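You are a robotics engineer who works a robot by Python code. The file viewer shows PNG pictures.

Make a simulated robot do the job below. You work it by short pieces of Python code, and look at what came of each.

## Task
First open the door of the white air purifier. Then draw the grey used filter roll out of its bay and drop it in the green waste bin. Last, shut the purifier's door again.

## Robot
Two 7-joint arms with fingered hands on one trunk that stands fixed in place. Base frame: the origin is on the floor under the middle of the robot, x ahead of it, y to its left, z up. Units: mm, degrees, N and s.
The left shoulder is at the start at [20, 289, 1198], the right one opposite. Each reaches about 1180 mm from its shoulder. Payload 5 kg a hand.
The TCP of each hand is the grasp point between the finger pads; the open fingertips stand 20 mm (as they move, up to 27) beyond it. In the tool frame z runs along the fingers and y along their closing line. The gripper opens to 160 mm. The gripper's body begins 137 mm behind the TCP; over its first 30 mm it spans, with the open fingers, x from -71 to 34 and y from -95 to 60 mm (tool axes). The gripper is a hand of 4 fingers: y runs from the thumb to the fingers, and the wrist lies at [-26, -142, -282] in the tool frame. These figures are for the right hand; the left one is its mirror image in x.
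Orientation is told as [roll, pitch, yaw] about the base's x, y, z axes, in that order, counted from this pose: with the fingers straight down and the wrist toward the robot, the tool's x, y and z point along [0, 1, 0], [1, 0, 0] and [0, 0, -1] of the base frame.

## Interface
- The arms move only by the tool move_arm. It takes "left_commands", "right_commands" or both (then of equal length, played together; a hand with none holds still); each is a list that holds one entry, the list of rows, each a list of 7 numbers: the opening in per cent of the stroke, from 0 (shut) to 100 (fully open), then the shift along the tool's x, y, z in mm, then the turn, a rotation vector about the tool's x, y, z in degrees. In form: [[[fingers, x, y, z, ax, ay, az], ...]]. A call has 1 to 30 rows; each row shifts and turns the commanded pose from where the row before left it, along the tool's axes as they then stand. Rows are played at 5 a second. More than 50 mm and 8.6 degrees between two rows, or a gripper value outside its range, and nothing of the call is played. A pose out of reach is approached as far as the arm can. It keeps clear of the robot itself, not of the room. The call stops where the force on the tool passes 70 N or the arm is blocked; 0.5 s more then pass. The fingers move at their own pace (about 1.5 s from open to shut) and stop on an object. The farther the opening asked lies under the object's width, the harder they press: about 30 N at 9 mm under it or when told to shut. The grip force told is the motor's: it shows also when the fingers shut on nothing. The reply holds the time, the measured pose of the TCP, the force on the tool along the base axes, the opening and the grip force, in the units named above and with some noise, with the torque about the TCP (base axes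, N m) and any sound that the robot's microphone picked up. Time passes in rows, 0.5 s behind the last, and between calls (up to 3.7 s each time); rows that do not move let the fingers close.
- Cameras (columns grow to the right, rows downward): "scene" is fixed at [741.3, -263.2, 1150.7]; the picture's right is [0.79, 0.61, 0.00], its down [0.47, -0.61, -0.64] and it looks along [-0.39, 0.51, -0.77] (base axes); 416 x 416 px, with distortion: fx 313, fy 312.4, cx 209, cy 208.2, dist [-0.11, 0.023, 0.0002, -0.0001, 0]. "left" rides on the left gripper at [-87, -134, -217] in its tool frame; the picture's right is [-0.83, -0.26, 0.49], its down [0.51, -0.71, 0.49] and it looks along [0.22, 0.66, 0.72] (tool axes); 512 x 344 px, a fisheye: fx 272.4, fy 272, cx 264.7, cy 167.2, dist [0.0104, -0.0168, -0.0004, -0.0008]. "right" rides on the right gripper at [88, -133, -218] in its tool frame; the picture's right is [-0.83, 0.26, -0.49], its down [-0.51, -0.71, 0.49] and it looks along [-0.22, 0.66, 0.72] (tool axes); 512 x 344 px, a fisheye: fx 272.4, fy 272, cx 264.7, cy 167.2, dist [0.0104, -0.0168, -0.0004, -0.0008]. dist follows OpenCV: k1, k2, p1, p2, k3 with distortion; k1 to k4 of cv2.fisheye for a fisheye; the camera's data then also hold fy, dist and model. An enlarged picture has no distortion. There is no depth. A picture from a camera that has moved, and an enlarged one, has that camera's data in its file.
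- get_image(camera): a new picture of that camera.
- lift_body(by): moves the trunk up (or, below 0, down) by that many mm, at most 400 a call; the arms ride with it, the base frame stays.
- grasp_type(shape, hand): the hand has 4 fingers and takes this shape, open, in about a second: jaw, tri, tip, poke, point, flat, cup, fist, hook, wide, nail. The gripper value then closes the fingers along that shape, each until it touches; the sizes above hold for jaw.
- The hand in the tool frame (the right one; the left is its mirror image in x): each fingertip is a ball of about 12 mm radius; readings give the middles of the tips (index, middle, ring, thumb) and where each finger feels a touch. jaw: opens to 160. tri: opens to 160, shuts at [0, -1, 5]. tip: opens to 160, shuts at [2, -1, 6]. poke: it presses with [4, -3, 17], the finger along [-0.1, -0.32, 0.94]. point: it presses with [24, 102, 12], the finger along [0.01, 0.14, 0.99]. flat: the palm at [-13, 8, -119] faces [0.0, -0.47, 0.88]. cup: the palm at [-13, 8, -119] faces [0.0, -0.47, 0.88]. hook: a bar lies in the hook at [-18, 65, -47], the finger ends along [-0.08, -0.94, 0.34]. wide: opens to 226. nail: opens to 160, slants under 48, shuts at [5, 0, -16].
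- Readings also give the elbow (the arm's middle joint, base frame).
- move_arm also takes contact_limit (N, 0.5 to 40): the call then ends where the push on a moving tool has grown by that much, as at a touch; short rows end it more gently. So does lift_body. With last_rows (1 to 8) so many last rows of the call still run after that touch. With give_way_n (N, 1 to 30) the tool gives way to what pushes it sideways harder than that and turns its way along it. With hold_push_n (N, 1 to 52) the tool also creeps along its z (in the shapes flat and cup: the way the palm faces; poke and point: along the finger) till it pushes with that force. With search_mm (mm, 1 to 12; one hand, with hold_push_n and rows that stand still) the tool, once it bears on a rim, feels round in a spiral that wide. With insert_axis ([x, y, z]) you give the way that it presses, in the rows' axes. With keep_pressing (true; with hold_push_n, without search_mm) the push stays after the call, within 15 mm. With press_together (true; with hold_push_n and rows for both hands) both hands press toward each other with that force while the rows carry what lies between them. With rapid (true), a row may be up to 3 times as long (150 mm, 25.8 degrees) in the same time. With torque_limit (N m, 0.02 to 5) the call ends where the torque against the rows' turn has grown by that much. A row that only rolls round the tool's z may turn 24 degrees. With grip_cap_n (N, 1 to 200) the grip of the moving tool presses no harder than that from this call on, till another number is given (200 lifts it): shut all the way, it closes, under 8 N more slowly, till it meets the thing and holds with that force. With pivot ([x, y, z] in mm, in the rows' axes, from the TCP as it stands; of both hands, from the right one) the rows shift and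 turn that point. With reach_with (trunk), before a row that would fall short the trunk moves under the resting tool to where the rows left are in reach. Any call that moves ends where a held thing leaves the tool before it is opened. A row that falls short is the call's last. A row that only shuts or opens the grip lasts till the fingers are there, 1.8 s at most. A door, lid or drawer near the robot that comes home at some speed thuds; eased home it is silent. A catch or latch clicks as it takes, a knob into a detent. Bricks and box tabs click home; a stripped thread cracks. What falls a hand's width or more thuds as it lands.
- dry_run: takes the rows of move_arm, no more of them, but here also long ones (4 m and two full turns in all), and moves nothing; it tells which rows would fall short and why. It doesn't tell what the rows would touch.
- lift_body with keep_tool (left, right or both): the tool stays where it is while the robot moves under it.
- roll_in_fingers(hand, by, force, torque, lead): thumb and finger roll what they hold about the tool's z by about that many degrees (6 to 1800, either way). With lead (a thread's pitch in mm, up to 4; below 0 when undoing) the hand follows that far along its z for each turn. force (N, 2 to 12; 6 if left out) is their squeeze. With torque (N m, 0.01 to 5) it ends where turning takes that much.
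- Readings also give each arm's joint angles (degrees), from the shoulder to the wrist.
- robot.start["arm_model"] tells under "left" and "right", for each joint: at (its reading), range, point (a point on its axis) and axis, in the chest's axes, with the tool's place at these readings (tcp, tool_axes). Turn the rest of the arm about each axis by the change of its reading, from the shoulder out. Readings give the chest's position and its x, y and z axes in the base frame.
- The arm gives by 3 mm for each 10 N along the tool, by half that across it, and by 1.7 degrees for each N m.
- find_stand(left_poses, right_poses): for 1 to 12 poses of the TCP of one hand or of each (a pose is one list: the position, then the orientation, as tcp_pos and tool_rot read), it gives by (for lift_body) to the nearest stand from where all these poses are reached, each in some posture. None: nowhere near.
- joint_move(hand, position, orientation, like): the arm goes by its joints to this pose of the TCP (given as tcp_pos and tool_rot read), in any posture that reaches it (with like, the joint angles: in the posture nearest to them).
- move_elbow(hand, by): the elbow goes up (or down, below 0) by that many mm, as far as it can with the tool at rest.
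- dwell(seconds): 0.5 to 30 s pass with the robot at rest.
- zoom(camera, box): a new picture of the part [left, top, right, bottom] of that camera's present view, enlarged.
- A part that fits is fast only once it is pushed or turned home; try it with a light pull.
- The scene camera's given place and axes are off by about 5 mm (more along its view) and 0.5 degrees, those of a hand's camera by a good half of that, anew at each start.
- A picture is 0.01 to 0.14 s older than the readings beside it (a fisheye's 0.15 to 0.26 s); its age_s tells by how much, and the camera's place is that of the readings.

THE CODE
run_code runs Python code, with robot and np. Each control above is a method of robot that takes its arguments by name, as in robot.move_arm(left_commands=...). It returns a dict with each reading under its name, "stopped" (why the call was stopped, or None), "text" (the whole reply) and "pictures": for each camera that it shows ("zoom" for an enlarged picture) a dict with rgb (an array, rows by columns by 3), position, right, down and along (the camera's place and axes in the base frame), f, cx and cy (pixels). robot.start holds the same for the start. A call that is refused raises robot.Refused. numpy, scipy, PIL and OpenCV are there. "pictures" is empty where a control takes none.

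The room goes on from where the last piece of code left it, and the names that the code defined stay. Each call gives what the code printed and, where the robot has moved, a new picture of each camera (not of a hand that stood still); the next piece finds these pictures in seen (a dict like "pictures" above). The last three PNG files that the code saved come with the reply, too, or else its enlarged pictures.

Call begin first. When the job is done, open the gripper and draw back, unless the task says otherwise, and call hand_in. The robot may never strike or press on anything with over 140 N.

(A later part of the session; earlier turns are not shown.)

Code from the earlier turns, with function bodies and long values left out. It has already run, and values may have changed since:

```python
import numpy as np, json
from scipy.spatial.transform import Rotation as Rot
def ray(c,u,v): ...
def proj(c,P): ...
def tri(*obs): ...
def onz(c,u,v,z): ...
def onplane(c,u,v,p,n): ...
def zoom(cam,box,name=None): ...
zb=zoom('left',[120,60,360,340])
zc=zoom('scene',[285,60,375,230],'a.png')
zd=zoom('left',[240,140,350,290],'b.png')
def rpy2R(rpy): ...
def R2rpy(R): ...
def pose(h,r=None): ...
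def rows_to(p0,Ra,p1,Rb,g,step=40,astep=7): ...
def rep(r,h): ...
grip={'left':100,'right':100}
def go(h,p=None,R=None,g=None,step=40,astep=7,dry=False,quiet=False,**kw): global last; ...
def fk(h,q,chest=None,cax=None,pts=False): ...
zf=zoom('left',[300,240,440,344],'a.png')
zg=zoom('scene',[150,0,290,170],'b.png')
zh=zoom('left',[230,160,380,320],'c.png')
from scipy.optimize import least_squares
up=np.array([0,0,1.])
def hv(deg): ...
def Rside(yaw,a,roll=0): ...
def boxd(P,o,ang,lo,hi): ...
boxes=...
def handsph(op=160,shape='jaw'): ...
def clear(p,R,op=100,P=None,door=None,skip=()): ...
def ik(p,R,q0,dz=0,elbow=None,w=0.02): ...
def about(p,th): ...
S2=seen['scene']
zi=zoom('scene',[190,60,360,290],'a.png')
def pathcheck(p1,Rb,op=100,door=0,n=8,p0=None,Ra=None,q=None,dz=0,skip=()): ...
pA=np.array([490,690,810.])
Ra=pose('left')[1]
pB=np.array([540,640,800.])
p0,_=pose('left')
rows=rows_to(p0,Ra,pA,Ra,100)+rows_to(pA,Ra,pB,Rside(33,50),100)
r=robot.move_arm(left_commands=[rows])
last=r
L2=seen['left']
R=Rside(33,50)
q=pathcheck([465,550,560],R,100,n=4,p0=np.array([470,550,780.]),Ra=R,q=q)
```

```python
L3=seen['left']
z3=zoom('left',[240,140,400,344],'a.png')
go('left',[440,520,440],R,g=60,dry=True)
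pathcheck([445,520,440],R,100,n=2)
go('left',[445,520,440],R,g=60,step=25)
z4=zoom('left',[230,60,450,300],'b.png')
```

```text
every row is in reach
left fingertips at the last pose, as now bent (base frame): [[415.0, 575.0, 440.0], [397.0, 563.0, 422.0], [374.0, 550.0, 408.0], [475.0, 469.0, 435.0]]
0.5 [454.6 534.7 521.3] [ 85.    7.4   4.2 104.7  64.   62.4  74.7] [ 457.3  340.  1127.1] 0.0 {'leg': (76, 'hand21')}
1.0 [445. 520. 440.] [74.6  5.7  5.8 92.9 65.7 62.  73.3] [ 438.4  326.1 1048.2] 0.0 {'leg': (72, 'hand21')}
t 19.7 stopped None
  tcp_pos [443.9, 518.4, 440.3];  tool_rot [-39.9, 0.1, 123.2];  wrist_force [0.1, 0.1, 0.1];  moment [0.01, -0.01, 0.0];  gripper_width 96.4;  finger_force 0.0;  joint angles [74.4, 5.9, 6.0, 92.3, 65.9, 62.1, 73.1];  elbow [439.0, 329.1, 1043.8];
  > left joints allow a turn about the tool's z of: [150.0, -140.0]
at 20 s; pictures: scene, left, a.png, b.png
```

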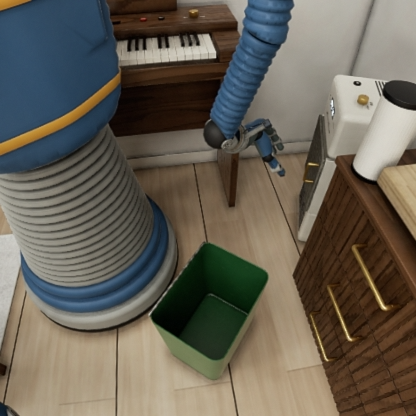

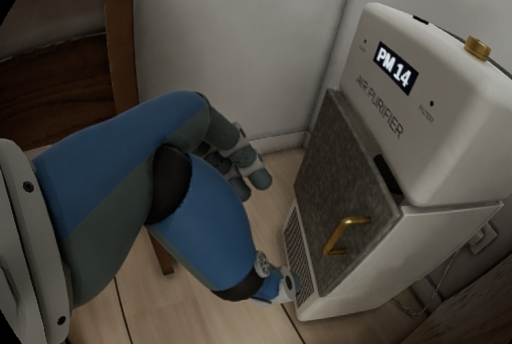

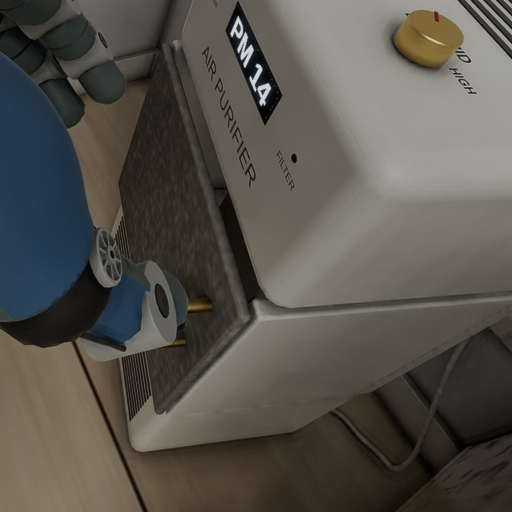

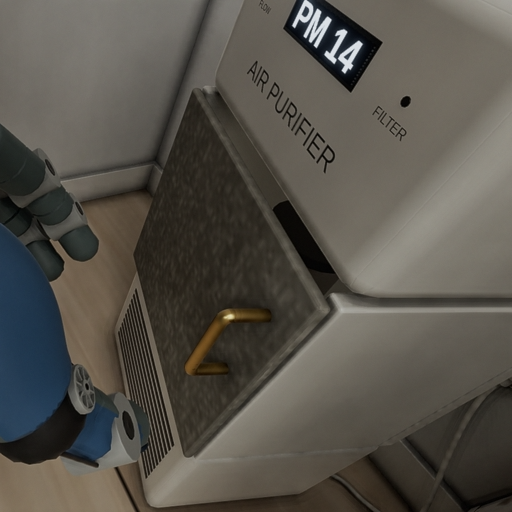

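```python
L4=seen['left']
z5=zoom('left',[310,190,410,290],'a.png')
z6=zoom('left',[285,75,365,205],'b.png')
print('handle top',tri((z4,224,317),(zh,297,222),(zd,228,164)))
print('handle bot',tri((z4,192,368),(zh,322,246),(zd,284,221)))
print('handle base',tri((z4,269,316),(zh,272,203),(zd,190,139),(z3,211,305)))
print('door br',tri((z4,185,456),(zh,345,241),(zd,336,239),(z3,155,412)))
print('door tr',tri((z4,320,315),(zh,272,163),(zd,182,62),(z3,240,322)))
print('door tl',tri((z4,194,89),(zc,179,143),(z3,163,44),(zb,160,341)))
print('door bl',tri((z4,134,257),(z3,119,181)), onz(z4,134,257,212))
print('piano foot',onz(L4,165,275,0),onz(L4,174,272,0))
```

```text
handle top (array([533.7, 580. , 410.9]), [1.5, 2.5, 1.2])
handle bot (array([533.6, 580.7, 330.2]), [5.0, 3.6, 1.4])
handle base (array([565.5, 596.2, 408.6]), [2.8, 5.3, 0.7, 2.2])
door br (array([578.9, 574.3, 183.8]), [2.6, 3.2, 0.9, 0.1])
door tr (array([578.2, 571.1, 454.6]), [1.7, 3.7, 2.0, 0.7])
door tl (array([461.9, 804.8, 476.6]), [13.3, 11.7, 4.8, 8.4])
door bl (array([464.2, 838.6, 165.7]), [1.9, 1.9]) [465.2 794.3 212. ]
piano foot [240.2 556.9   0. ] [257.  575.2   0. ]
at 20 s; pictures: a.png, b.png
```

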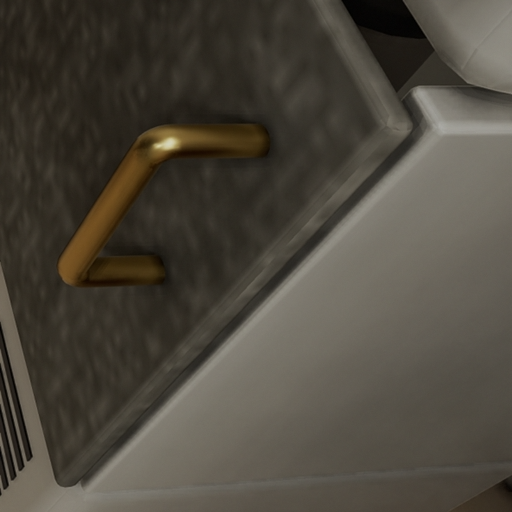

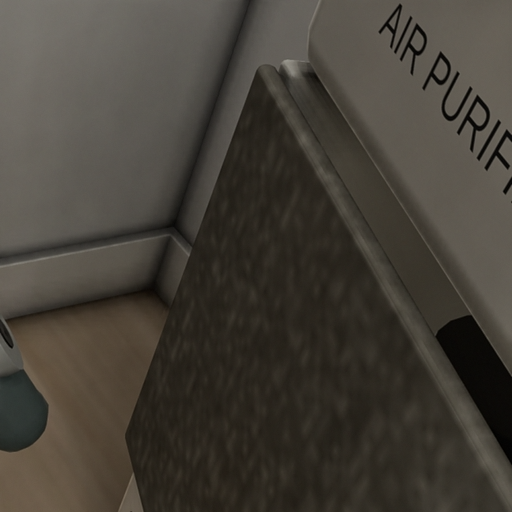

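```python
def adj(c,x):
    # x: shift (camera axes) and rotation (camera axes, degrees)
    M=np.array([c['right'],c['down'],c['along']]).T
    M2=M@Rot.from_rotvec(x[3:6],degrees=True).as_matrix()
    d={k:v for k,v in c.items() if k!='rgb'}
    d['position']=np.array(c['position'])+M@x[:3];d['right'],d['down'],d['along']=M2.T
    return d
def isS(c): return abs(c['position'][2]-1150.7)<1 and abs(c['position'][1]+263.2)<1
OBS={'htop':[(z4,224,317),(zh,297,222),(zd,228,164),(zc,149,261),(z5,152,145),(zi,262,192)],
'hbot':[(z4,192,368),(zh,322,246),(zd,282,219),(zc,138,299),(z5,72,270),(zi,253,221)],
'hbase':[(z5,262,139),(zh,272,203),(zd,191,140),(z3,209,305),(zc,172,263)],
'br':[(z5,62,484),(zh,345,241),(zd,336,239),(z3,155,412)],
'tr':[(z5,396,129),(zh,272,163),(zd,182,62),(z3,240,322),(zc,184,249)],
'tl':[(z6,262,68),(zc,178,143),(z3,163,44)],
'btn':[(L2,287,212),(zc,274,60),(L3,372,109)],
'led':[(z4,405,101),(z3,294,158),(zh,175,156)],
'knob':[(z3,431,32),(zc,289,97),(L2,302,271)],
'pfoot':[(zf,275,345),(L4,174,272),(zi,132,266),(L3,169,298)],
'pcorner':[(zf,122,374),(zg,274,128)]}
def BA(OBS,floor=('pfoot',)):
    names=list(OBS);P0=np.array([tri(*OBS[k])[0] for k in names])
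    def f(x):
        e=[x[:3]/5,x[3:6]/0.4,x[6:9]/3,x[9:12]/0.25]
        for i,k in enumerate(names):
            P=x[12+3*i:15+3*i]
            for c,u,v in OBS[k]:
                o,d=ray(adj(c,x[:6] if isS(c) else x[6:12]),u,v);w=P-o;r=np.linalg.norm(w)
                e.append(np.cross(d,w)/(1+r*0.003))
            if k in floor: e.append([P[2]/1])
        return np.concatenate(e)
    s=least_squares(f,np.r_[np.zeros(12),P0.ravel()],loss='soft_l1')
    print('cost',s.cost,np.round(s.x[:12],2).tolist())
    out={}
    for i,k in enumerate(names):
        out[k]=s.x[12+3*i:15+3*i]
        print(k,out[k],tri(*[(adj(c,s.x[:6] if isS(c) else s.x[6:12]),u,v) for c,u,v in OBS[k]])[1])
    return s.x[:6],s.x[6:12],out
XS,XL,PT=BA(OBS)
```

```text
cost 6.95121625203044 [0.23, 5.08, 1.9, -0.4, -0.03, 0.71, -0.09, -2.28, -0.43, 0.06, -0.21, -0.07]
htop [532.6 579.2 415.9] [0.9, 0.2, 2.0, 1.1, 1.6, 1.4]
hbot [533.9 580.2 337.2] [1.8, 2.0, 0.6, 1.0, 0.6, 0.2]
hbase [562.6 594.6 416.3] [0.9, 1.6, 0.9, 0.6, 0.5]
br [576.6 572.9 195.9] [1.6, 0.3, 1.4, 1.7]
tr [575.4 569.8 464. ] [1.2, 1.6, 0.8, 1.3, 2.4]
tl [460.9 823.3 456.5] [2.0, 1.4, 1.3]
btn [560.1 792.9 640.9] [0.9, 1.1, 1.0]
led [563.3 623.8 574.9] [0.9, 1.7, 1.0]
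knob [611.  684.8 652.4] [1.7, 1.6, 0.7]
pfoot [253.  575.6  -0. ] [2.6, 1.3, 1.8, 2.9]
pcorner [266.2 561.2 751.3] [0.2, 0.2]
at 20 s; pictures: none, as the robot has not moved
```

```python
PY=24.5; nn=hv(PY); ww=hv(PY+90)
HINGE=np.array([466,824,0.]);HB=np.array([533.2,579.7,378.])
boxes.update({'keybed':((268,561),135.8,(0,0,635),(450,1200,760)),
'pianotop':((268,561),135.8,(140,0,0),(450,1200,800)),
'leg':((268,561),135.8,(18,0,0),(450,35,700)),
'pur':((586,575),PY,(0,0,0),(240,278,645))})
def doorbox(th): return (HINGE[:2],PY-90-th,(0,-6,193),(277,6,464))
def clear(p,R,op=100,P=None,door=None,skip=(),S=None):
    if S is None: S=handsph(op)
    C=p+S[:,:3]@R.T;rad=S[:,3];lab=['h%d'%i for i in range(len(S))]
    if P is not None:
        ts=np.linspace(0,1,8)[:,None]
        C=np.vstack([C,P[1]+(P[3]-P[1])*ts,P[3]+(P[5]-P[3])*ts]);rad=np.r_[rad,[75]*8,np.linspace(72,55,8)];lab+=['upper']*8+['fore']*8
    B=dict(boxes)
    if door is not None: B['door']=doorbox(door)
    out={}
    for k,b in B.items():
        if k in skip: continue
        d=boxd(C,*b)-rad;i=d.argmin();out[k]=(int(d[i]),lab[i])
    rb=np.interp(C[:,2],[0,100,250,700,1000],[298,290,240,190,200]);d=np.hypot(C[:,0],C[:,1])-rb-rad
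    d[C[:,2]>800]=999;i=d.argmin();out['base']=(int(d[i]),lab[i])
    return {k:v for k,v in sorted(out.items(),key=lambda kv:kv[1][0]) if v[0]<90}
for yaw,a in [(25,30),(33,30),(33,40)]:
    print('yaw,a',yaw,a)
    for th in (0,15,20,25,30):
        p=about(HB,th)+7*hv(yaw);R=Rside(yaw,a)
        qq,P,e=ik(p,R,last['left_joint angles'])
        print(th,p,qq,P[3],round(e,1),clear(p,R,50,P,th))
```

```text
yaw,a 25 30
0 [539.5 582.7 378. ] [55.2  4.7  0.2 60.7 59.3 66.6 77.4] [364.5 322.  916.9] 0.0 {'door': (5, 'h17'), 'pur': (17, 'h17')}
15 [474.  573.6 378. ] [54.4  4.  -0.3 68.4 57.3 71.  85.3] [360.7 316.5 911.7] 0.0 {'door': (4, 'h14'), 'leg': (66, 'h8'), 'pur': (80, 'h17')}
20 [451.9 574.4 378. ] [53.8  4.  -0.4 70.5 56.6 72.3 87.8] [357.6 317.  908.1] 0.0 {'door': (1, 'h14'), 'leg': (45, 'h8')}
25 [430.  577.1 378. ] [53.   4.2 -0.6 72.3 55.8 73.5 90.2] [353.7 318.6 903.8] 0.0 {'door': (-2, 'h14'), 'leg': (23, 'h8')}
30 [408.4 581.8 378. ] [52.2  4.5 -0.9 73.9 54.9 74.5 92.5] [349.1 321.4 898.9] 0.0 {'door': (-4, 'h14'), 'leg': (2, 'h8')}
yaw,a 33 30
0 [539.1 583.5 378. ] [55.1  4.8  4.2 56.1 67.4 67.1 71.4] [364.2 320.8 916.4] 0.0 {'door': (8, 'h14'), 'pur': (20, 'h14')}
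15 [473.6 574.4 378. ] [55.1  4.1  3.2 65.1 65.3 70.3 80.6] [364.3 315.3 915.8] 0.0 {'door': (0, 'h14'), 'leg': (76, 'h8'), 'pur': (82, 'h14')}
20 [451.5 575.3 378. ] [54.7  4.1  2.9 67.5 64.5 71.2 83.4] [362.4 315.6 913.6] 0.0 {'door': (-3, 'h14'), 'leg': (55, 'h8')}
25 [429.5 578.  378. ] [54.2  4.2  2.5 69.6 63.6 72.  86.1] [359.7 317.  910.5] 0.0 {'door': (-6, 'h14'), 'leg': (35, 'h8')}
30 [407.9 582.6 378. ] [53.5  4.5  2.2 71.5 62.6 72.7 88.7] [356.2 319.6 906.7] 0.0 {'door': (-8, 'h14'), 'leg': (16, 'h8')}
yaw,a 33 40
0 [539.1 583.5 378. ] [61.8  7.1  5.  64.2 68.  60.7 65.1] [393.5 337.4 959.8] 0.0 {'door': (9, 'h14'), 'pur': (20, 'h14')}
15 [473.6 574.4 378. ] [61.6  6.3  3.8 72.9 64.6 63.5 74.8] [393.1 331.8 957.9] 0.0 {'door': (0, 'h14'), 'leg': (79, 'h8'), 'pur': (82, 'h14')}
20 [451.5 575.3 378. ] [61.2  6.3  3.4 75.3 63.4 64.3 77.8] [391.3 332.2 955.2] 0.0 {'door': (-3, 'h14'), 'leg': (58, 'h8')}
25 [429.5 578.  378. ] [60.6  6.5  3.1 77.4 62.1 65.1 80.7] [388.7 333.8 951.7] 0.0 {'door': (-6, 'h14'), 'leg': (37, 'h8')}
30 [407.9 582.6 378. ] [60.   6.8  2.7 79.3 60.6 65.9 83.4] [385.5 336.7 947.4] 0.0 {'door': (-8, 'h14'), 'leg': (17, 'h8')}
at 20 s; pictures: none, as the robot has not moved
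```

```python
Rg=Rside(26,33)
pg=HB+5*nn+np.array([0,0,3])
pre=pg-40*nn+np.array([0,0,10])
pathcheck(pre,Rg,64,n=3)
go('left',pre,Rg,g=40,step=20,astep=5)
L5=robot.get_image(camera='left')['pictures']['left']
print(last['left_fingertips'])
z7=zoom('left',[230,140,360,280],'a.png')
z8=zoom('scene',[265,125,345,215],'b.png')
```

```text
0.33 [463.1 534.  423.9] [70.   4.9  4.2 87.1 62.8 64.4 76.9] [ 425.2  320.6 1014.7] 0.0 {'leg': (88, 'h8')}
0.67 [482.2 549.6 407.4] [64.8  4.2  2.5 79.9 60.6 66.6 79.5] [407.2 316.8 978.6] 0.0 {'door': (73, 'h17'), 'pur': (85, 'h17')}
1.0 [501.4 565.2 391. ] [59.   4.   0.7 71.  59.  68.4 80.9] [383.  315.8 940.4] 0.0 {'door': (48, 'h17'), 'pur': (60, 'h17')}
t 22.1 stopped None
  tcp_pos [502.3, 566.3, 389.0];  tool_rot [-56.5, -0.2, 116.0];  wrist_force [0.3, 0.3, 0.2];  moment [-0.01, -0.01, 0.01];  gripper_width 63.1;  finger_force 0.1;  joint angles [58.6, 4.2, 0.9, 69.8, 59.1, 68.2, 80.0];  elbow [386.1, 321.7, 934.7];
  > left joints allow a turn about the tool's z of: [200.0, -120.0]
[[-9.2, 44.2, 4.9], [18.4, 43.9, 6.0], [47.6, 45.0, 0.5], [0.2, -46.2, 4.8]]
at 22 s; pictures: scene, left, a.png, b.png
```

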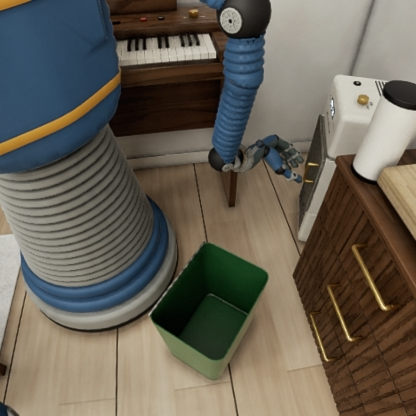

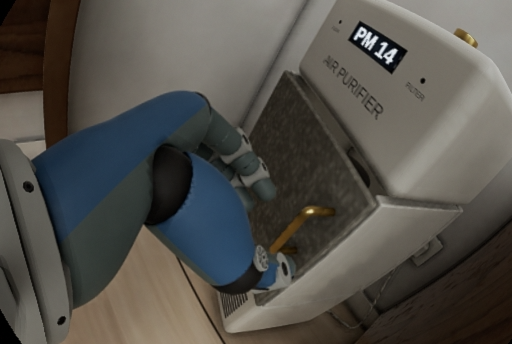

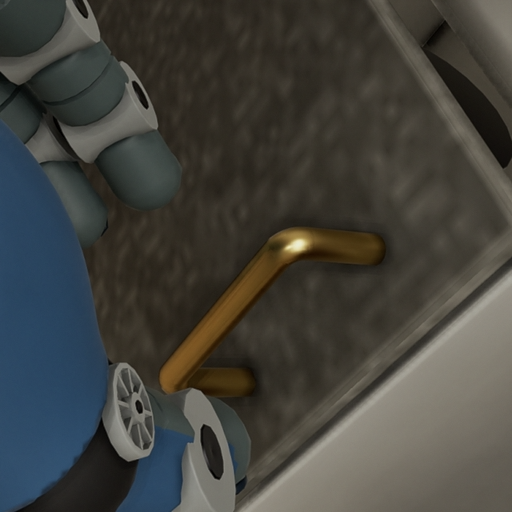

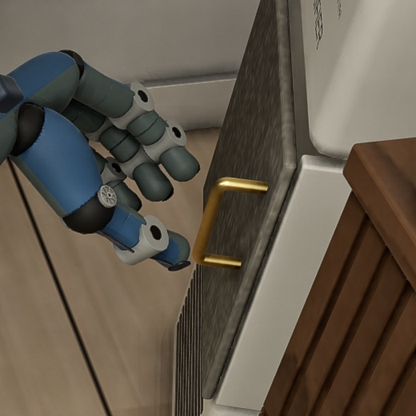

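```python
def A(c): return adj(c,XS if isS(c) else XL)
p,Rc=pose('left');tips=p+np.array(last['left_fingertips'])@Rc.T
print(tips)
print('pred z7',[proj(A(z7),t) for t in tips]);print('pred z8',[proj(A(z8),t) for t in tips])
print('index tri',tri((A(z7),146,176),(A(z8),184,167)))
print('htop',tri((A(z7),284,247),(A(z8),221,184)),'hbot',tri((A(z7),173,379),(A(z8),200,259)),'hbase',tri((A(z7),378,248),(A(z8),266,187)))
for k in ('htop','hbot','hbase'): print(k,proj(A(z7),PT[k]),proj(A(z8),PT[k]))
```

```text
[[491.2 610.  394.1]
 [478.4 603.6 370.5]
 [459.3 595.5 349.2]
 [526.  526.5 386. ]]
pred z7 [array([138.5, 172.8]), array([ 71.2, 215.1]), array([ -9.4, 247.2]), array([195.8, 453.9])]
pred z8 [array([182. , 162.9]), array([157.7, 183. ]), array([126.9, 198.3]), array([172.1, 248.1])]
index tri (array([494. , 609.6, 393.1]), [1.2, 1.2])
htop (array([533.1, 580.9, 416.1]), [0.5, 0.5]) hbot (array([535.6, 583.9, 335.6]), [2.0, 2.0]) hbase (array([563.1, 593.4, 420.5]), [0.8, 0.8])
htop [281.5 252.5] [219.6 184.5]
hbot [166.  388.4] [198.3 257.4]
hbase [367.7 255.2] [265.1 188.9]
at 22 s; pictures: none, as the robot has not moved
```

```python
HB=np.array([533.5,581.5,379.])
go('left',HB+7*nn,Rg,g=40,step=8,contact_limit=6)
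r=robot.move_arm(left_commands=[[[0,0,0,0,0,0,0]]*3],grip_cap_n=25);last=r;grip['left']=0;rep(r,'left');print(r['text'])
z9=zoom('left',[210,140,340,280],'a.png')
z10=zoom('scene',[275,135,345,205],'b.png')
```

```text
t 24.4 stopped None
  tcp_pos [539.0, 584.5, 379.2];  tool_rot [-57.2, 0.0, 116.0];  wrist_force [-0.4, 0.0, 0.1];  moment [0.02, 0.0, 0.0];  gripper_width 63.1;  finger_force 0.1;  joint angles [56.9, 5.0, 0.3, 61.8, 60.7, 64.6, 75.2];  elbow [376.5, 330.4, 927.8];
  > left joints allow a turn about the tool's z of: [220.0, -130.0]
t 27.5 stopped None
  tcp_pos [539.3, 584.2, 379.3];  tool_rot [-57.3, -0.4, 116.1];  wrist_force [0.7, -0.6, 0.6];  moment [0.22, 0.04, 0.04];  gripper_width 0.0;  finger_force 25.4;  joint angles [56.7, 5.0, 0.4, 61.5, 61.0, 64.8, 74.8];  elbow [373.9, 327.8, 926.6];
  > left_touch: [-, [21.1, 4.4, 5.2], -, [-1.1, -3.4, -2.2]]
  > left joints allow a turn about the tool's z of: [220.0, -130.0]
time_s: 27.5
left_tcp_pos: [539.3, 584.2, 379.3]
left_tool_rot: [-57.3, -0.4, 116.1]
left_wrist_force: [0.7, -0.6, 0.6]
left_mean force: [-0.03, -0.25, 0.11]
left_moment: [0.22, 0.04, 0.04]
left_gripper_width: 0.0
left_finger_force: 25.4
left_shape: jaw
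left_fingertips: [[-9.9, 6.0, 5.6], [19.8, 13.3, 6.1], [46.7, 6.7, 0.9], [0.1, -12.0, 4.3]]
left_touch: [-, [21.1, 4.4, 5.2], -, [-1.1, -3.4, -2.2]]
left_joint angles: [56.7, 5.0, 0.4, 61.5, 61.0, 64.8, 74.8]
left_elbow: [373.9, 327.8, 926.6]
right_tcp_pos: [481.1, -398.9, 698.8]
right_tool_rot: [0.0, 0.2, 0.0]
right_wrist_force: [0.6, -0.4, 0.5]
right_mean force: [-0.03, 0.08, -0.1]
right_moment: [0.02, 0.0, -0.01]
right_gripper_width: 159.6
right_finger_force: 0.0
right_shape: jaw
right_fingertips: [[11.9, 90.9, 5.6], [-19.3, 91.9, 6.1], [-48.0, 92.6, 0.4], [0.3, -92.8, 3.2]]
right_joint angles: [125.4, 37.5, -4.5, 133.8, -8.0, 45.6, -31.8]
right_elbow: [326.5, -562.9, 1374.1]
left joints allow a turn about the tool's z of: [220.0, -130.0]
trunk travel left (down, up): [-200.0, 490.0]
chest position: [6.4, -0.2, 1197.6]
chest axes: [[1.0, -0.0001, -0.0062], [0.0001, 1.0, 0.0007], [0.0062, -0.0007, 1.0]]
at 28 s; pictures: scene, left, a.png, b.png
```

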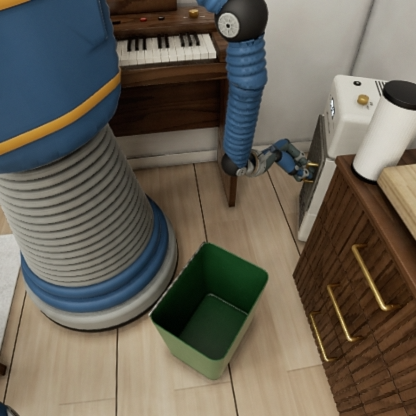

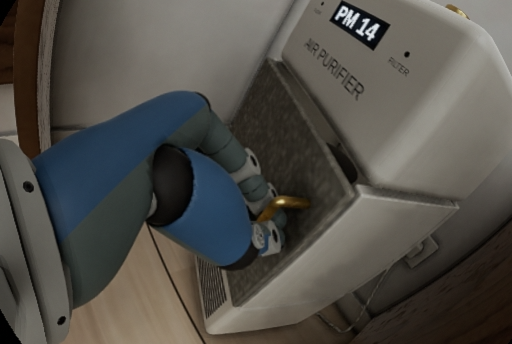

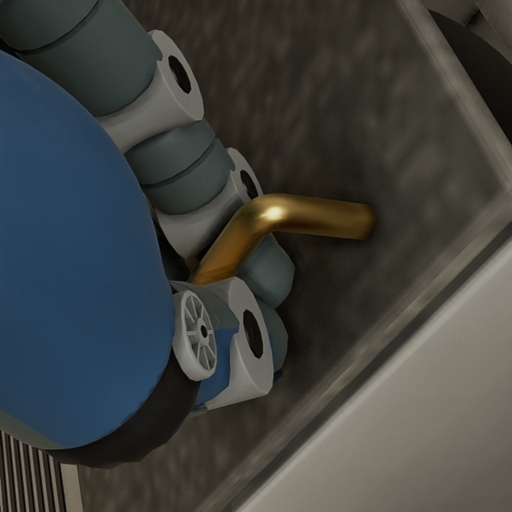

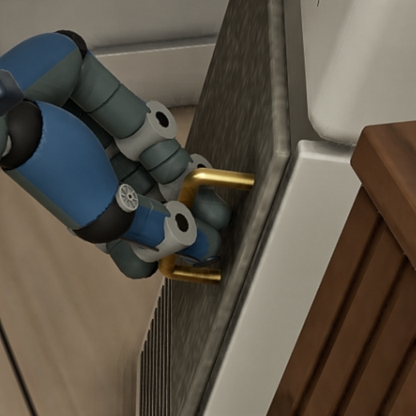

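```python
def follow(h,poses,g=None,**kw):
    global last
    if g is None: g=grip[h]
    grip[h]=g
    p0,Ra=pose(h);rows=[]
    for p,R in poses:
        rows+=rows_to(p0,Ra,np.array(p,float),R,g);p0,Ra=np.array(p,float),R
    for i in range(0,len(rows),30):
        r=robot.move_arm(**{h+'_commands':[rows[i:i+30]]},**kw);last=r
        if r['stopped']:break
    rep(r,h);return r
def hpose(th,k=0.5):
    Rz=Rot.from_euler('z',-th*k,degrees=True).as_matrix()
    return about(HB,th)+Rz@(6*nn),Rz@Rg
r=follow('left',[hpose(t) for t in np.arange(0.5,7.1,0.5)],contact_limit=25)
```

```text
t 30.9 stopped None
  tcp_pos [509.7, 576.1, 380.2];  tool_rot [-57.0, 0.2, 112.3];  wrist_force [0.3, -3.0, 0.6];  moment [0.15, 0.07, -0.01];  gripper_width 0.0;  finger_force 25.2;  joint angles [56.6, 4.5, -1.6, 67.5, 55.6, 66.7, 81.6];  elbow [372.8, 326.4, 925.5];
  > left_touch: [-, [21.2, 4.7, 3.8], -, [-0.6, -5.8, -2.2]]
  > left joints allow a turn about the tool's z of: [210.0, -120.0]
at 31 s; pictures: scene, left
```

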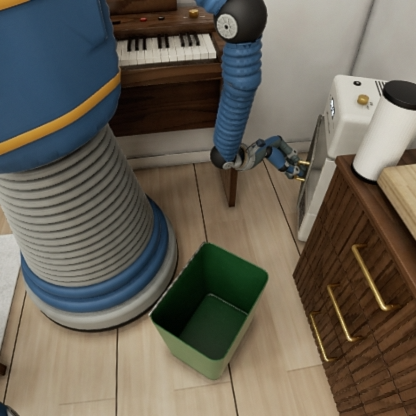

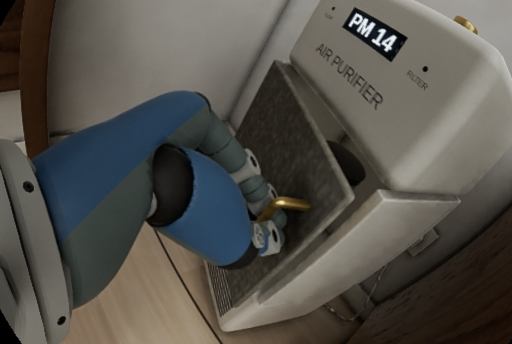

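```python
Rk=hpose(7)[1]
def hpose2(th): return about(HB,th)+6*hv(PY-3.5)+np.array([0,-2,0]),Rk
for th in (15,20,22): print(th,clear(*hpose2(th),10,None,th))
r=follow('left',[hpose2(t) for t in np.arange(8,20.1,1)],contact_limit=12)
z11=zoom('scene',[215,110,345,250],'b.png')
z12=zoom('left',[220,40,440,320],'a.png')
```

```text
15 {'door': (9, 'h14'), 'leg': (65, 'h8'), 'pur': (80, 'h17')}
20 {'door': (7, 'h14'), 'leg': (44, 'h8')}
22 {'door': (7, 'h14'), 'leg': (35, 'h8')}
t 34.0 stopped None
  tcp_pos [449.6, 572.2, 378.5];  tool_rot [-57.0, 0.1, 112.2];  wrist_force [0.1, -2.3, 2.7];  moment [0.19, 0.06, -0.07];  gripper_width 0.0;  finger_force 24.7;  joint angles [55.0, 4.4, -1.7, 72.9, 53.6, 70.7, 87.7];  elbow [368.0, 322.9, 916.8];
  > left_touch: [-, [21.0, 3.6, 2.9], -, [-0.4, -5.8, 0.2]]
  > left joints allow a turn about the tool's z of: [200.0, -120.0]
at 34 s; pictures: scene, left, b.png, a.png
```

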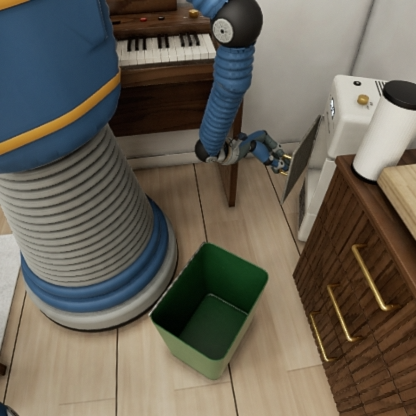

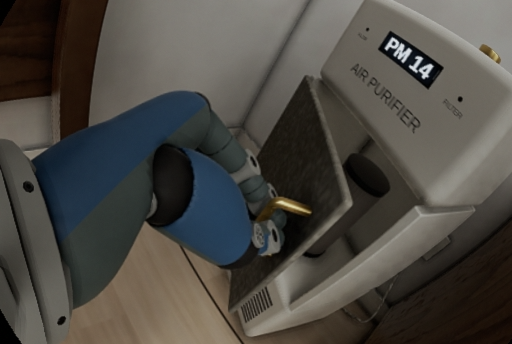

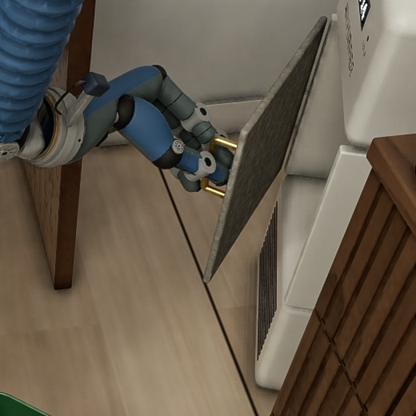

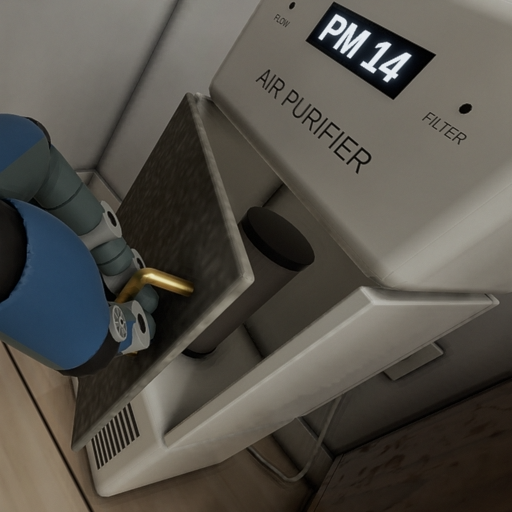

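```python
p,Rc=pose('left')
r=robot.move_arm(left_commands=[[[12,0,0,0,0,0,0]]*2]);last=r
go('left',p-10*hv(15),Rc,g=27,step=4)
go('left',p-18*hv(15)+[0,0,30],Rc,g=27,step=10,contact_limit=5)
go('left',p-10*hv(15)+[0,0,150],Rc,g=27,step=15,contact_limit=5)
z13=zoom('scene',[215,90,345,250],'b.png')
z14=zoom('left',[220,100,440,344],'a.png')
```

```text
t 37.2 stopped None
  tcp_pos [440.9, 571.2, 378.3];  tool_rot [-56.8, 0.7, 112.6];  wrist_force [0.4, -0.7, 0.6];  moment [-0.03, 0.0, 0.01];  gripper_width 43.1;  finger_force 0.0;  joint angles [55.0, 4.4, -1.4, 74.1, 53.2, 71.0, 88.9];  elbow [368.0, 322.9, 916.8];
  > left joints allow a turn about the tool's z of: [200.0, -110.0]
t 38.9 stopped None
  tcp_pos [432.4, 567.4, 407.4];  tool_rot [-56.9, 0.4, 112.6];  wrist_force [0.4, 0.1, -0.2];  moment [0.01, 0.03, -0.02];  gripper_width 43.0;  finger_force 0.0;  joint angles [58.4, 4.2, -1.5, 81.2, 52.4, 73.6, 91.9];  elbow [377.6, 323.1, 935.4];
  > left joints allow a turn about the tool's z of: [190.0, -120.0]
t 44.4 stopped None
  tcp_pos [440.5, 570.0, 527.6];  tool_rot [-57.2, 0.3, 112.0];  wrist_force [-1.0, 0.1, 1.0];  moment [-0.02, 0.0, -0.02];  gripper_width 43.0;  finger_force 0.0;  joint angles [72.9, 4.4, -3.3, 103.1, 49.9, 78.3, 98.2];  elbow [436.0, 325.5, 1034.9];
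  > left joints allow a turn about the tool's z of: [160.0, -130.0]
at 44 s; pictures: scene, left, b.png, a.png
```

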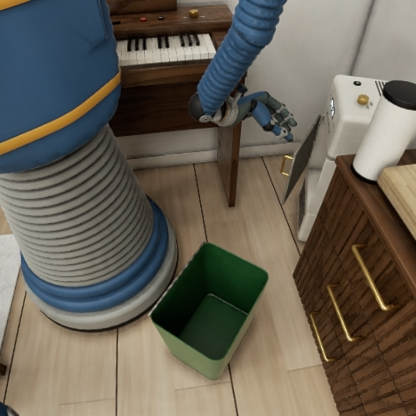

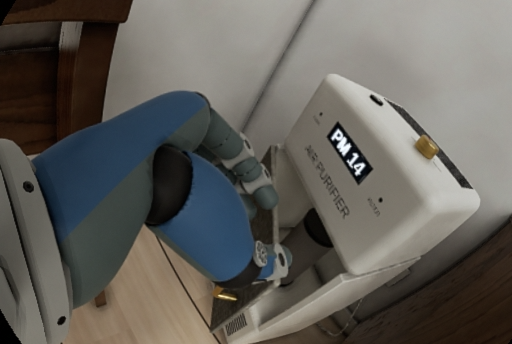

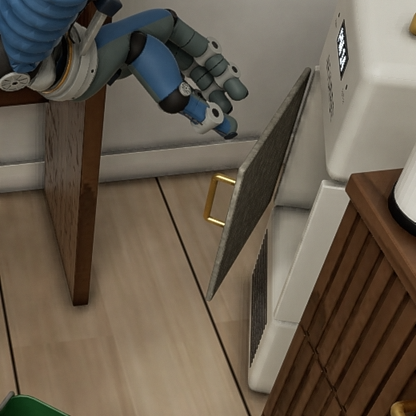

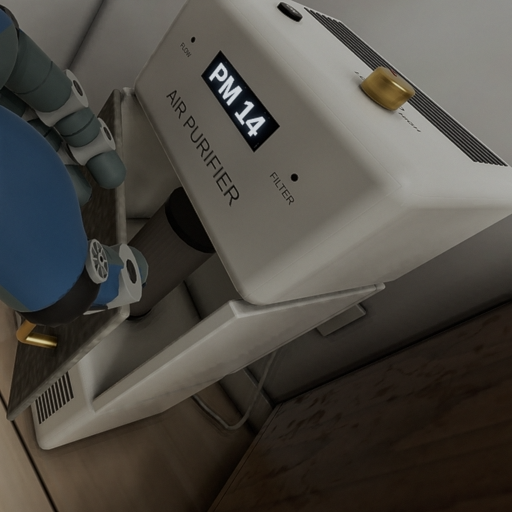

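```python
print('door tr',tri((A(z13),241,168),(A(z14),127,310)),'br',tri((A(z13),210,299),(A(z14),9,417)))
Rp=Rside(50,60)
pathcheck([480,550,580],Rp,60,door=20,n=3)
go('left',[480,550,580],Rp,g=40,step=20,astep=5)
r=robot.grasp_type(shape='point',hand='left');last=r;print(r['text'])
z13=zoom('scene',[215,40,365,200],'b.png')
```

```text
door tr (array([487.4, 546.3, 468.2]), [2.9, 2.9]) br (array([489.7, 550.7, 196.9]), [0.0, 0.0])
0.33 [453.7 563.3 545.1] [ 83.7   7.3   0.8 107.4  57.1  67.4  87. ] [ 456.2  340.3 1116.8] 0.0 {'keybed': (58, 'h8'), 'leg': (63, 'h8'), 'door': (69, 'h23')}
0.67 [466.8 556.7 562.5] [ 92.2  11.9   5.2 106.6  70.3  59.6  69.8] [ 458.3  372.6 1182.6] 0.0 {'keybed': (78, 'h8'), 'door': (79, 'h23')}
1.0 [480. 550. 580.] [ 97.4  18.6  11.2 101.7  86.9  59.6  48.7] [ 445.8  419.6 1221.3] 0.0 {'white': (54, 'h9'), 'pur': (76, 'h14')}
t 46.6 stopped None
  tcp_pos [479.1, 548.5, 580.3];  tool_rot [-29.9, -0.5, 140.2];  wrist_force [0.6, -0.2, -0.8];  moment [0.08, 0.0, 0.02];  gripper_width 63.4;  finger_force 0.0;  joint angles [97.5, 14.9, 8.3, 101.0, 90.0, 56.7, 48.8];  elbow [455.6, 400.8, 1220.5];
  > left joints allow a turn about the tool's z of: [240.0, -320.0]
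time_s: 48.2
left_tcp_pos: [480.7, 548.9, 581.1]
left_tool_rot: [-30.0, -0.2, 140.0]
left_wrist_force: [-0.1, -0.5, -0.5]
left_moment: [-0.06, 0.09, -0.01]
left_gripper_width: 0.0
left_finger_force: 0.1
left_shape: point
left_fingertips: [[-24.1, 104.0, -2.0], [17.4, -11.6, -86.5], [42.9, -16.6, -89.9], [-30.9, 51.5, -42.9]]
left_joint angles: [97.7, 15.0, 8.3, 101.2, 89.6, 56.4, 49.0]
left_elbow: [451.2, 400.2, 1220.3]
right_tcp_pos: [481.2, -398.8, 698.8]
right_tool_rot: [0.0, 0.2, 0.0]
right_wrist_force: [-0.6, -0.7, -0.6]
right_moment: [-0.02, 0.02, 0.02]
right_gripper_width: 159.6
right_finger_force: 0.1
right_shape: jaw
right_fingertips: [[11.9, 90.9, 5.6], [-19.3, 91.9, 6.1], [-48.0, 92.6, 0.4], [0.3, -92.8, 3.2]]
right_joint angles: [125.4, 37.5, -4.5, 133.8, -8.0, 45.6, -31.8]
right_elbow: [328.1, -563.4, 1376.8]
trunk travel left (down, up): [-200.0, 490.0]
chest position: [8.4, -1.5, 1197.4]
chest axes: [[1.0, -0.0001, -0.0066], [0.0001, 1.0, 0.0006], [0.0066, -0.0006, 1.0]]
at 48 s; pictures: scene, left, b.png
```

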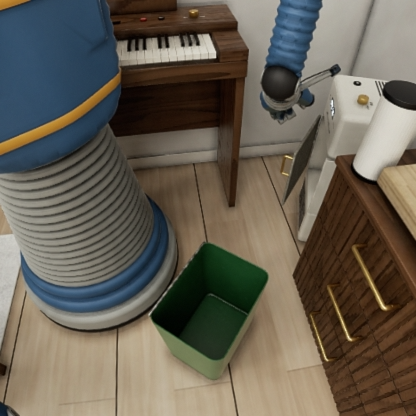

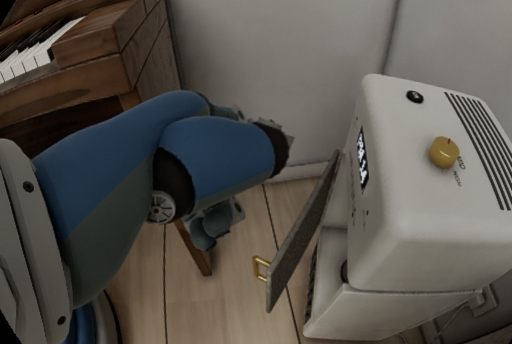

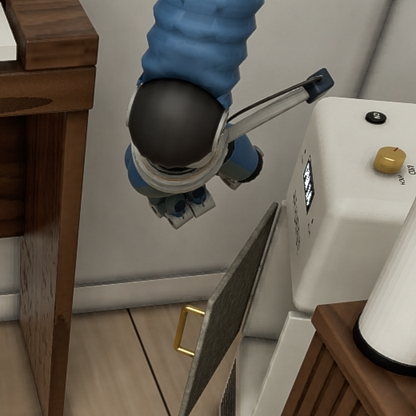

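```python
L6=seen['left']
TIP=np.array([-24,104,-2.])
Sbase=handsph(0)[:11]
Spoint=np.vstack([Sbase,[[-14,55,-110,18],[-20,90,-75,17],[-24,100,-35,16],[-24,104,-2,12],
 [17,45,-100,17],[17,45,-45,17],[17,0,-45,17],[17,-12,-86,12],[45,45,-100,17],[45,45,-45,17],[45,0,-45,17],[43,-16,-90,12],
 [-15,-50,-135,32],[-35,-20,-90,26],[-40,20,-60,20],[-31,51,-43,13]]])
def tippose(P,yaw,a):
    R=Rside(yaw,a);return np.array(P,float)-R@TIP,R
def doorpt(th,r,off,z): return HINGE+r*hv(PY-90-th)+off*hv(PY-th)+up*z
def sweep(th,off=18,z=445):
    yaw=np.interp(th,[20,45,70,110],[10,35,62,70]);r=np.interp(th,[20,70,110],[240,215,200])
    return tippose(doorpt(th,r,off,z),yaw,72)
q=last['left_joint angles']
for th in (20,30,45,60,70,80,90,100,110):
    p,R=sweep(th,off=32 if th==20 else 18);q,P,e=ik(p,R,q)
    print(th,p,q,P[3],round(e,1),clear(p,R,0,P,th,S=Spoint), clear(p,R,0,P,th,S=np.delete(Spoint,[13,14],0)).get('door'))
for uv in [(268,282),(338,152),(268,311)]: print(onz(A(L6),*uv,464))
print(proj(A(L6),doorpt(20,277,0,464)),proj(A(L6),doorpt(20,0,0,464)),proj(A(L6),doorpt(20,277,0,195)))
```

```text
20 [512.9 481.  435.7] [83.4  8.   3.9 93.8 61.  47.3 40.2] [ 456.4  343.1 1114.7] 0.0 {'door': (4, 'h13'), 'pur': (45, 'h14'), 'cab': (57, 'h9'), 'white': (60, 'h9')} (12, 'h14')
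30 [476.1 483.  435.7] [83.1  9.2  6.4 94.8 68.4 48.7 42.2] [ 454.8  351.4 1112.5] 0.0 {'door': (-2, 'h13'), 'cab': (71, 'h9'), 'white': (75, 'h9')} (17, 'h14')
45 [444.6 506.7 435.7] [82.8 13.8  9.6 92.8 79.6 49.2 41. ] [ 448.2  384.2 1111.9] 0.0 {'door': (0, 'h13'), 'white': (77, 'h9'), 'cab': (81, 'h9')} (25, 'h14')
60 [420.  552.  435.7] [82.4 21.2 12.7 88.4 90.8 49.8 36.9] [ 431.7  437.9 1111.2] 0.0 {'door': (0, 'h14'), 'leg': (80, 'h12'), 'pur': (82, 'h9')} (37, 'h12')
70 [406.7 592.  435.7] [81.6 27.  14.9 83.9 98.1 51.  32.7] [ 413.5  478.6 1109. ] 0.0 {'door': (0, 'h14'), 'pur': (38, 'h9'), 'leg': (64, 'h19')} (42, 'h12')
80 [385.8 624.  435.7] [81.7 30.1 13.5 84.3 97.6 49.3 32.3] [ 402.4  500.4 1111.1] 0.0 {'door': (0, 'h14'), 'leg': (39, 'h8'), 'pur': (40, 'h9'), 'keybed': (81, 'h6')} (44, 'h12')
90 [370.6 659.  435.7] [81.6 33.3 12.6 83.3 97.8 48.2 30.3] [ 389.2  522.3 1111.9] 0.0 {'door': (0, 'h14'), 'leg': (31, 'h8'), 'pur': (37, 'h9'), 'keybed': (72, 'h4')} (46, 'h12')
100 [361.4 696.  435.7] [81.1 36.5 12.4 80.8 99.1 47.7 26.7] [ 374.4  543.4 1111. ] 0.0 {'door': (0, 'h14'), 'pur': (27, 'h9'), 'leg': (47, 'h8'), 'keybed': (74, 'h4')} (40, 'h24')
110 [358.2 733.9 435.7] [ 80.1  39.6  13.1  76.7 101.3  47.9  21.7] [ 358.9  562.2 1107.4] 0.0 {'door': (0, 'h14'), 'pur': (14, 'h9'), 'leg': (72, 'h8')} (32, 'h24')
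[493.5 535.9 464. ]
[462.8 813.8 464. ]
[516.4 502.9 464. ]
[269.6 272.9] [341.6 149.6] [268.4 314.1]
at 48 s; pictures: none, as the robot has not moved
```

```python
Sp2=np.delete(Spoint,[13,14],0)
for th in (20,35,50,65,80,95,110):
    best=[]
    for r_ in (160,190,220,245):
      for yaw in range(0,91,10):
        for a in (50,60,70,80):
            p,R=tippose(doorpt(th,r_,30 if th==20 else 18,445),yaw,a)
            c=clear(p,R,0,None,None,S=Spoint);m=min([v[0] for v in c.values()]+[90])
            d=clear(p,R,0,None,th,S=Sp2).get('door',(90,))[0]
            best.append((min(m,d+35),r_,yaw,a,m,d))
    best.sort(reverse=True);print(th,best[:5])
```

```text
20 [(49, 245, 30, 50, 49, 17), (49, 245, 20, 60, 49, 23), (49, 245, 20, 50, 49, 18), (49, 245, 10, 70, 49, 17), (49, 245, 10, 60, 49, 18)]
35 [(64, 245, 20, 80, 64, 29), (64, 245, 20, 70, 90, 29), (62, 245, 30, 70, 62, 31), (61, 245, 10, 80, 90, 26), (60, 245, 30, 60, 90, 25)]
50 [(72, 245, 30, 80, 88, 37), (68, 245, 20, 80, 70, 33), (67, 245, 40, 70, 90, 32), (66, 245, 30, 70, 84, 31), (65, 220, 40, 70, 83, 30)]
65 [(67, 160, 50, 60, 73, 32), (66, 190, 60, 50, 81, 31), (66, 160, 60, 50, 67, 31), (65, 190, 50, 70, 65, 37), (63, 220, 70, 50, 63, 37)]
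80 [(59, 160, 60, 50, 59, 40), (55, 190, 70, 50, 55, 45), (46, 220, 80, 50, 46, 49), (46, 160, 50, 70, 46, 41), (46, 160, 40, 80, 46, 42)]
95 [(45, 160, 60, 60, 45, 47), (45, 160, 50, 70, 45, 44), (44, 160, 60, 50, 44, 47), (41, 160, 40, 80, 41, 43), (38, 190, 70, 60, 38, 47)]
110 [(54, 190, 70, 50, 54, 42), (52, 160, 60, 50, 52, 48), (50, 160, 40, 80, 50, 44), (48, 160, 50, 70, 48, 45), (45, 220, 80, 50, 45, 35)]
at 48 s; pictures: none, as the robot has not moved
```

```python
TH=[20,35,50,65,80,95,110]
def sweep(th,off=18,z=443):
    return tippose(doorpt(th,np.interp(th,TH,[245,240,220,190,165,165,172]),off,z),np.interp(th,TH,[20,25,40,55,60,60,62]),np.interp(th,TH,[62,68,68,58,53,55,53]))
def pathS(p1,Rb,S,door,n=4):
    p0,Ra=pose('left');q=np.array(last['left_joint angles']);rv=Rot.from_matrix(Ra.T@Rb).as_rotvec()
    for t in np.linspace(0,1,n+1)[1:]:
        p=p0+(np.array(p1)-p0)*t;R=Ra@Rot.from_rotvec(rv*t).as_matrix();q,P,e=ik(p,R,q)
        print(round(t,2),p,q,round(e,1),clear(p,R,0,P,door,S=S))
grip['left']=0
p,R=sweep(20,36,510);pathS(p,R,Spoint,20)
go('left',p,R,step=20,astep=5)
print(last['left_fingertips'])
z15=zoom('scene',[245,90,365,230],'b.png')
```

```text
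0.25 [494.9 531.2 560.1] [ 95.6  12.5   7.7 101.2  84.   55.2  49.5] 0.0 {'white': (48, 'h9'), 'pur': (82, 'h25')}
0.5 [509.2 513.4 539. ] [ 93.1  10.    7.1 100.5  78.2  54.4  50.3] 0.0 {'white': (49, 'h9'), 'pur': (73, 'h25'), 'door': (77, 'h14')}
0.75 [523.4 495.7 518. ] [90.7  7.8  6.3 99.4 72.2 53.7 50.8] 0.0 {'white': (50, 'h9'), 'door': (55, 'h14'), 'pur': (63, 'h14'), 'cab': (82, 'h9')}
1.0 [537.7 477.9 497. ] [88.2  6.   5.3 97.9 66.1 53.2 51.1] 0.0 {'door': (42, 'h14'), 'pur': (43, 'h14'), 'white': (52, 'h9'), 'cab': (72, 'h9')}
t 50.4 stopped None
  tcp_pos [536.6, 476.7, 496.2];  tool_rot [-28.0, -0.3, 109.9];  wrist_force [-0.6, 0.7, -0.3];  moment [0.0, -0.02, -0.01];  gripper_width 0.0;  finger_force 0.0;  joint angles [87.8, 5.4, 5.1, 97.3, 66.4, 53.4, 51.2];  elbow [462.7, 328.2, 1147.8];
  > left joints allow a turn about the tool's z of: [210.0, -180.0]
[[-23.9, 100.2, 0.8], [17.4, -10.8, -90.4], [44.7, -16.3, -98.7], [-28.9, 47.8, -41.9]]
at 50 s; pictures: scene, left, b.png
```

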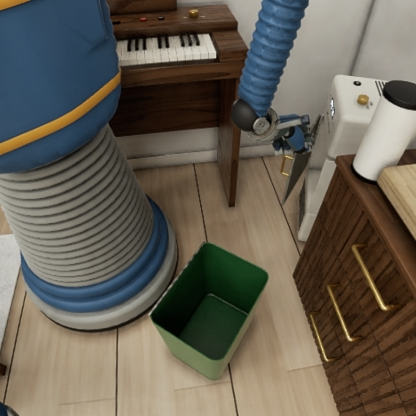

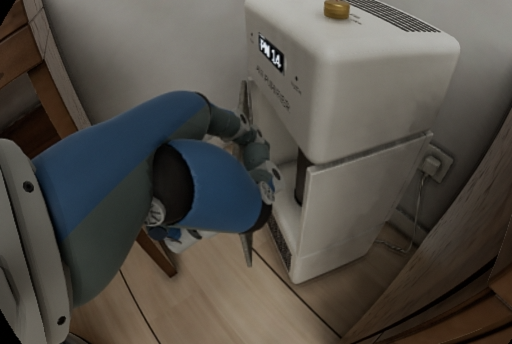

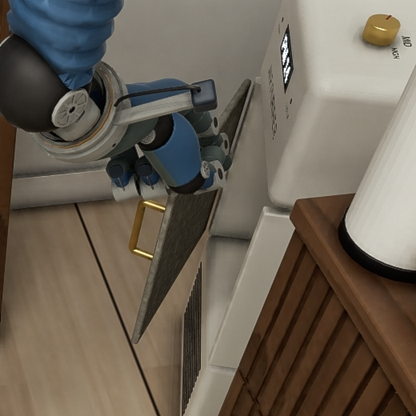

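```python
r=go('left',*sweep(20,36,443),step=8,contact_limit=4)
if not r['stopped']:
    r=follow('left',[sweep(20,27),sweep(20,18)]+[sweep(t) for t in np.arange(22,50.1,2)],contact_limit=8)
z15=zoom('scene',[205,70,365,230],'b.png')
```

```text
t 53.6 stopped None
  tcp_pos [537.1, 478.1, 430.9];  tool_rot [-28.2, 0.1, 110.0];  wrist_force [-0.3, 0.0, -0.6];  moment [0.0, 0.01, 0.0];  gripper_width 0.0;  finger_force 0.1;  joint angles [79.4, 5.4, 5.6, 87.0, 66.7, 52.1, 49.6];  elbow [451.2, 327.0, 1085.1];
  > left joints allow a turn about the tool's z of: [220.0, -200.0]
t 59.1 stopped None
  tcp_pos [439.3, 525.0, 431.3];  tool_rot [-21.9, -0.1, 129.8];  wrist_force [1.0, 0.1, 0.1];  moment [0.03, 0.01, 0.01];  gripper_width 0.0;  finger_force 0.1;  joint angles [80.9, 13.1, 8.6, 90.3, 80.9, 49.5, 46.3];  elbow [447.6, 385.7, 1096.4];
  > left joints allow a turn about the tool's z of: [230.0, -160.0]
at 59 s; pictures: scene, left, b.png
```

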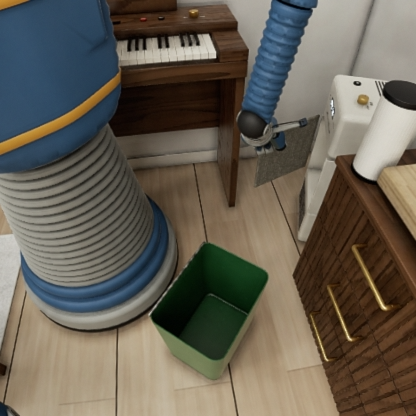

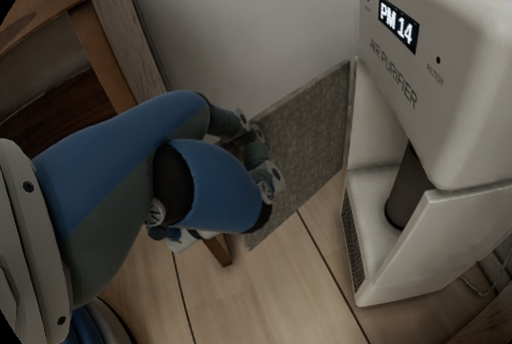

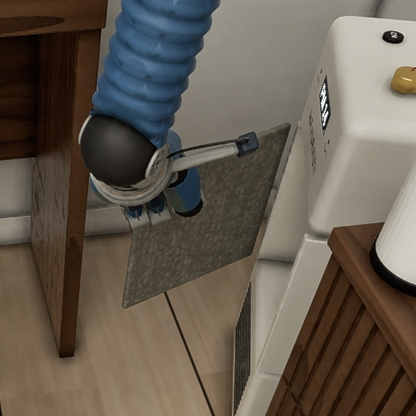

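```python
L7=seen['left']
Pc=tri((A(z15),124,307),(A(L7),247,249));print(Pc)
d=Pc[0]-HINGE;print(np.hypot(*d[:2]),PY-90-np.degrees(np.arctan2(d[1],d[0])))
r=follow('left',[sweep(t) for t in np.arange(52,90.1,2)],contact_limit=5)
z16=zoom('scene',[205,60,365,220],'b.png')
```

```text
(array([343.4, 572.3, 191.6]), [2.6, 2.6])
279.93112070311537 50.47233038469304
t 66.2 stopped None
  tcp_pos [403.8, 671.5, 427.2];  tool_rot [-35.8, 0.1, 150.2];  wrist_force [0.1, 0.4, 0.2];  moment [-0.01, 0.02, 0.02];  gripper_width 0.0;  finger_force 0.1;  joint angles [75.2, 20.6, 6.3, 79.6, 87.6, 50.5, 55.2];  elbow [417.0, 441.6, 1057.8];
  > left joints allow a turn about the tool's z of: [280.0, -330.0]
at 66 s; pictures: scene, left, b.png
```

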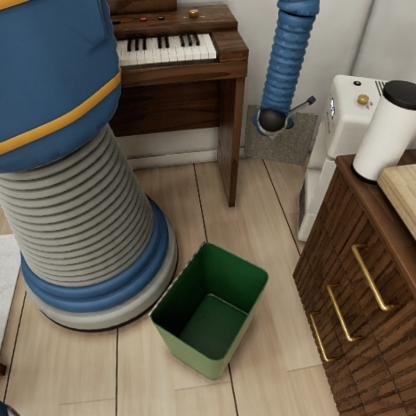

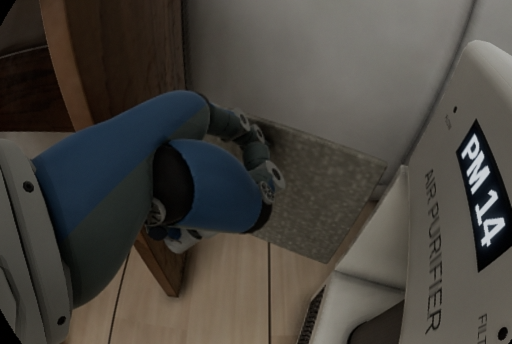

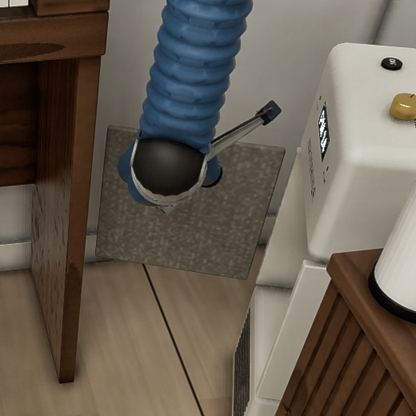

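```python
for uv,z in [((110,125),464),((96,255),194),((283,147),464),((248,279),194)]: print(onz(A(z16),*uv,z))
p,R=pose('left')
p1=p+np.array([25,-75,15]);pathS(p1,R,Spoint,90,2)
go('left',p1,R,step=15)
Rv=Rside(35,30);pv=np.array([455,600,420.])
pathS(pv,Rv,Spoint,90,4)
print(clear(pv,Rv,160,None,90), clear(p1,R,160,None,90))
```

```text
[202.6 710.1 464. ]
[201.  709.9 194. ]
[449.6 814.9 464. ]
[457.3 817.2 194. ]
0.5 [416.3 634.  434.7] [76.6 18.3  8.1 81.3 89.7 53.  55.3] 0.0 {'door': (39, 'h14'), 'leg': (54, 'h8'), 'pur': (72, 'h9')}
1.0 [428.8 596.5 442.2] [77.6 15.8  9.9 82.1 91.7 55.4 55.6] 0.0 {'leg': (75, 'h12'), 'door': (78, 'h14')}
t 68.5 stopped None
  tcp_pos [427.3, 596.1, 442.4];  tool_rot [-35.8, 0.1, 150.2];  wrist_force [0.7, -0.1, 0.5];  moment [-0.01, -0.02, -0.03];  gripper_width 0.0;  finger_force 0.1;  joint angles [77.4, 16.0, 10.0, 81.8, 91.1, 55.5, 56.1];  elbow [435.1, 409.9, 1071.1];
  > left joints allow a turn about the tool's z of: [230.0, -130.0]
0.25 [434.2 597.1 436.8] [74.8 11.9  6.9 83.  83.5 56.5 66.2] 0.0 {'leg': (70, 'h8'), 'door': (76, 'h14')}
0.5 [441.1 598.  431.2] [70.9  8.2  3.8 82.1 76.8 59.3 75.2] 0.0 {'leg': (63, 'h8'), 'door': (75, 'h14')}
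0.75 [448.1 599.  425.6] [66.2  5.2  0.8 79.8 71.5 63.2 82.3] 0.0 {'leg': (57, 'h8'), 'door': (75, 'h14')}
1.0 [455. 600. 420.] [60.8  2.9 -2.3 75.7 67.7 67.9 87.4] 0.0 {'leg': (53, 'h8'), 'door': (77, 'h14')}
{'leg': (53, 'h8'), 'pur': (78, 'h14'), 'door': (89, 'h17')} {'leg': (44, 'h22'), 'pur': (67, 'h14')}
at 69 s; pictures: scene, left
```

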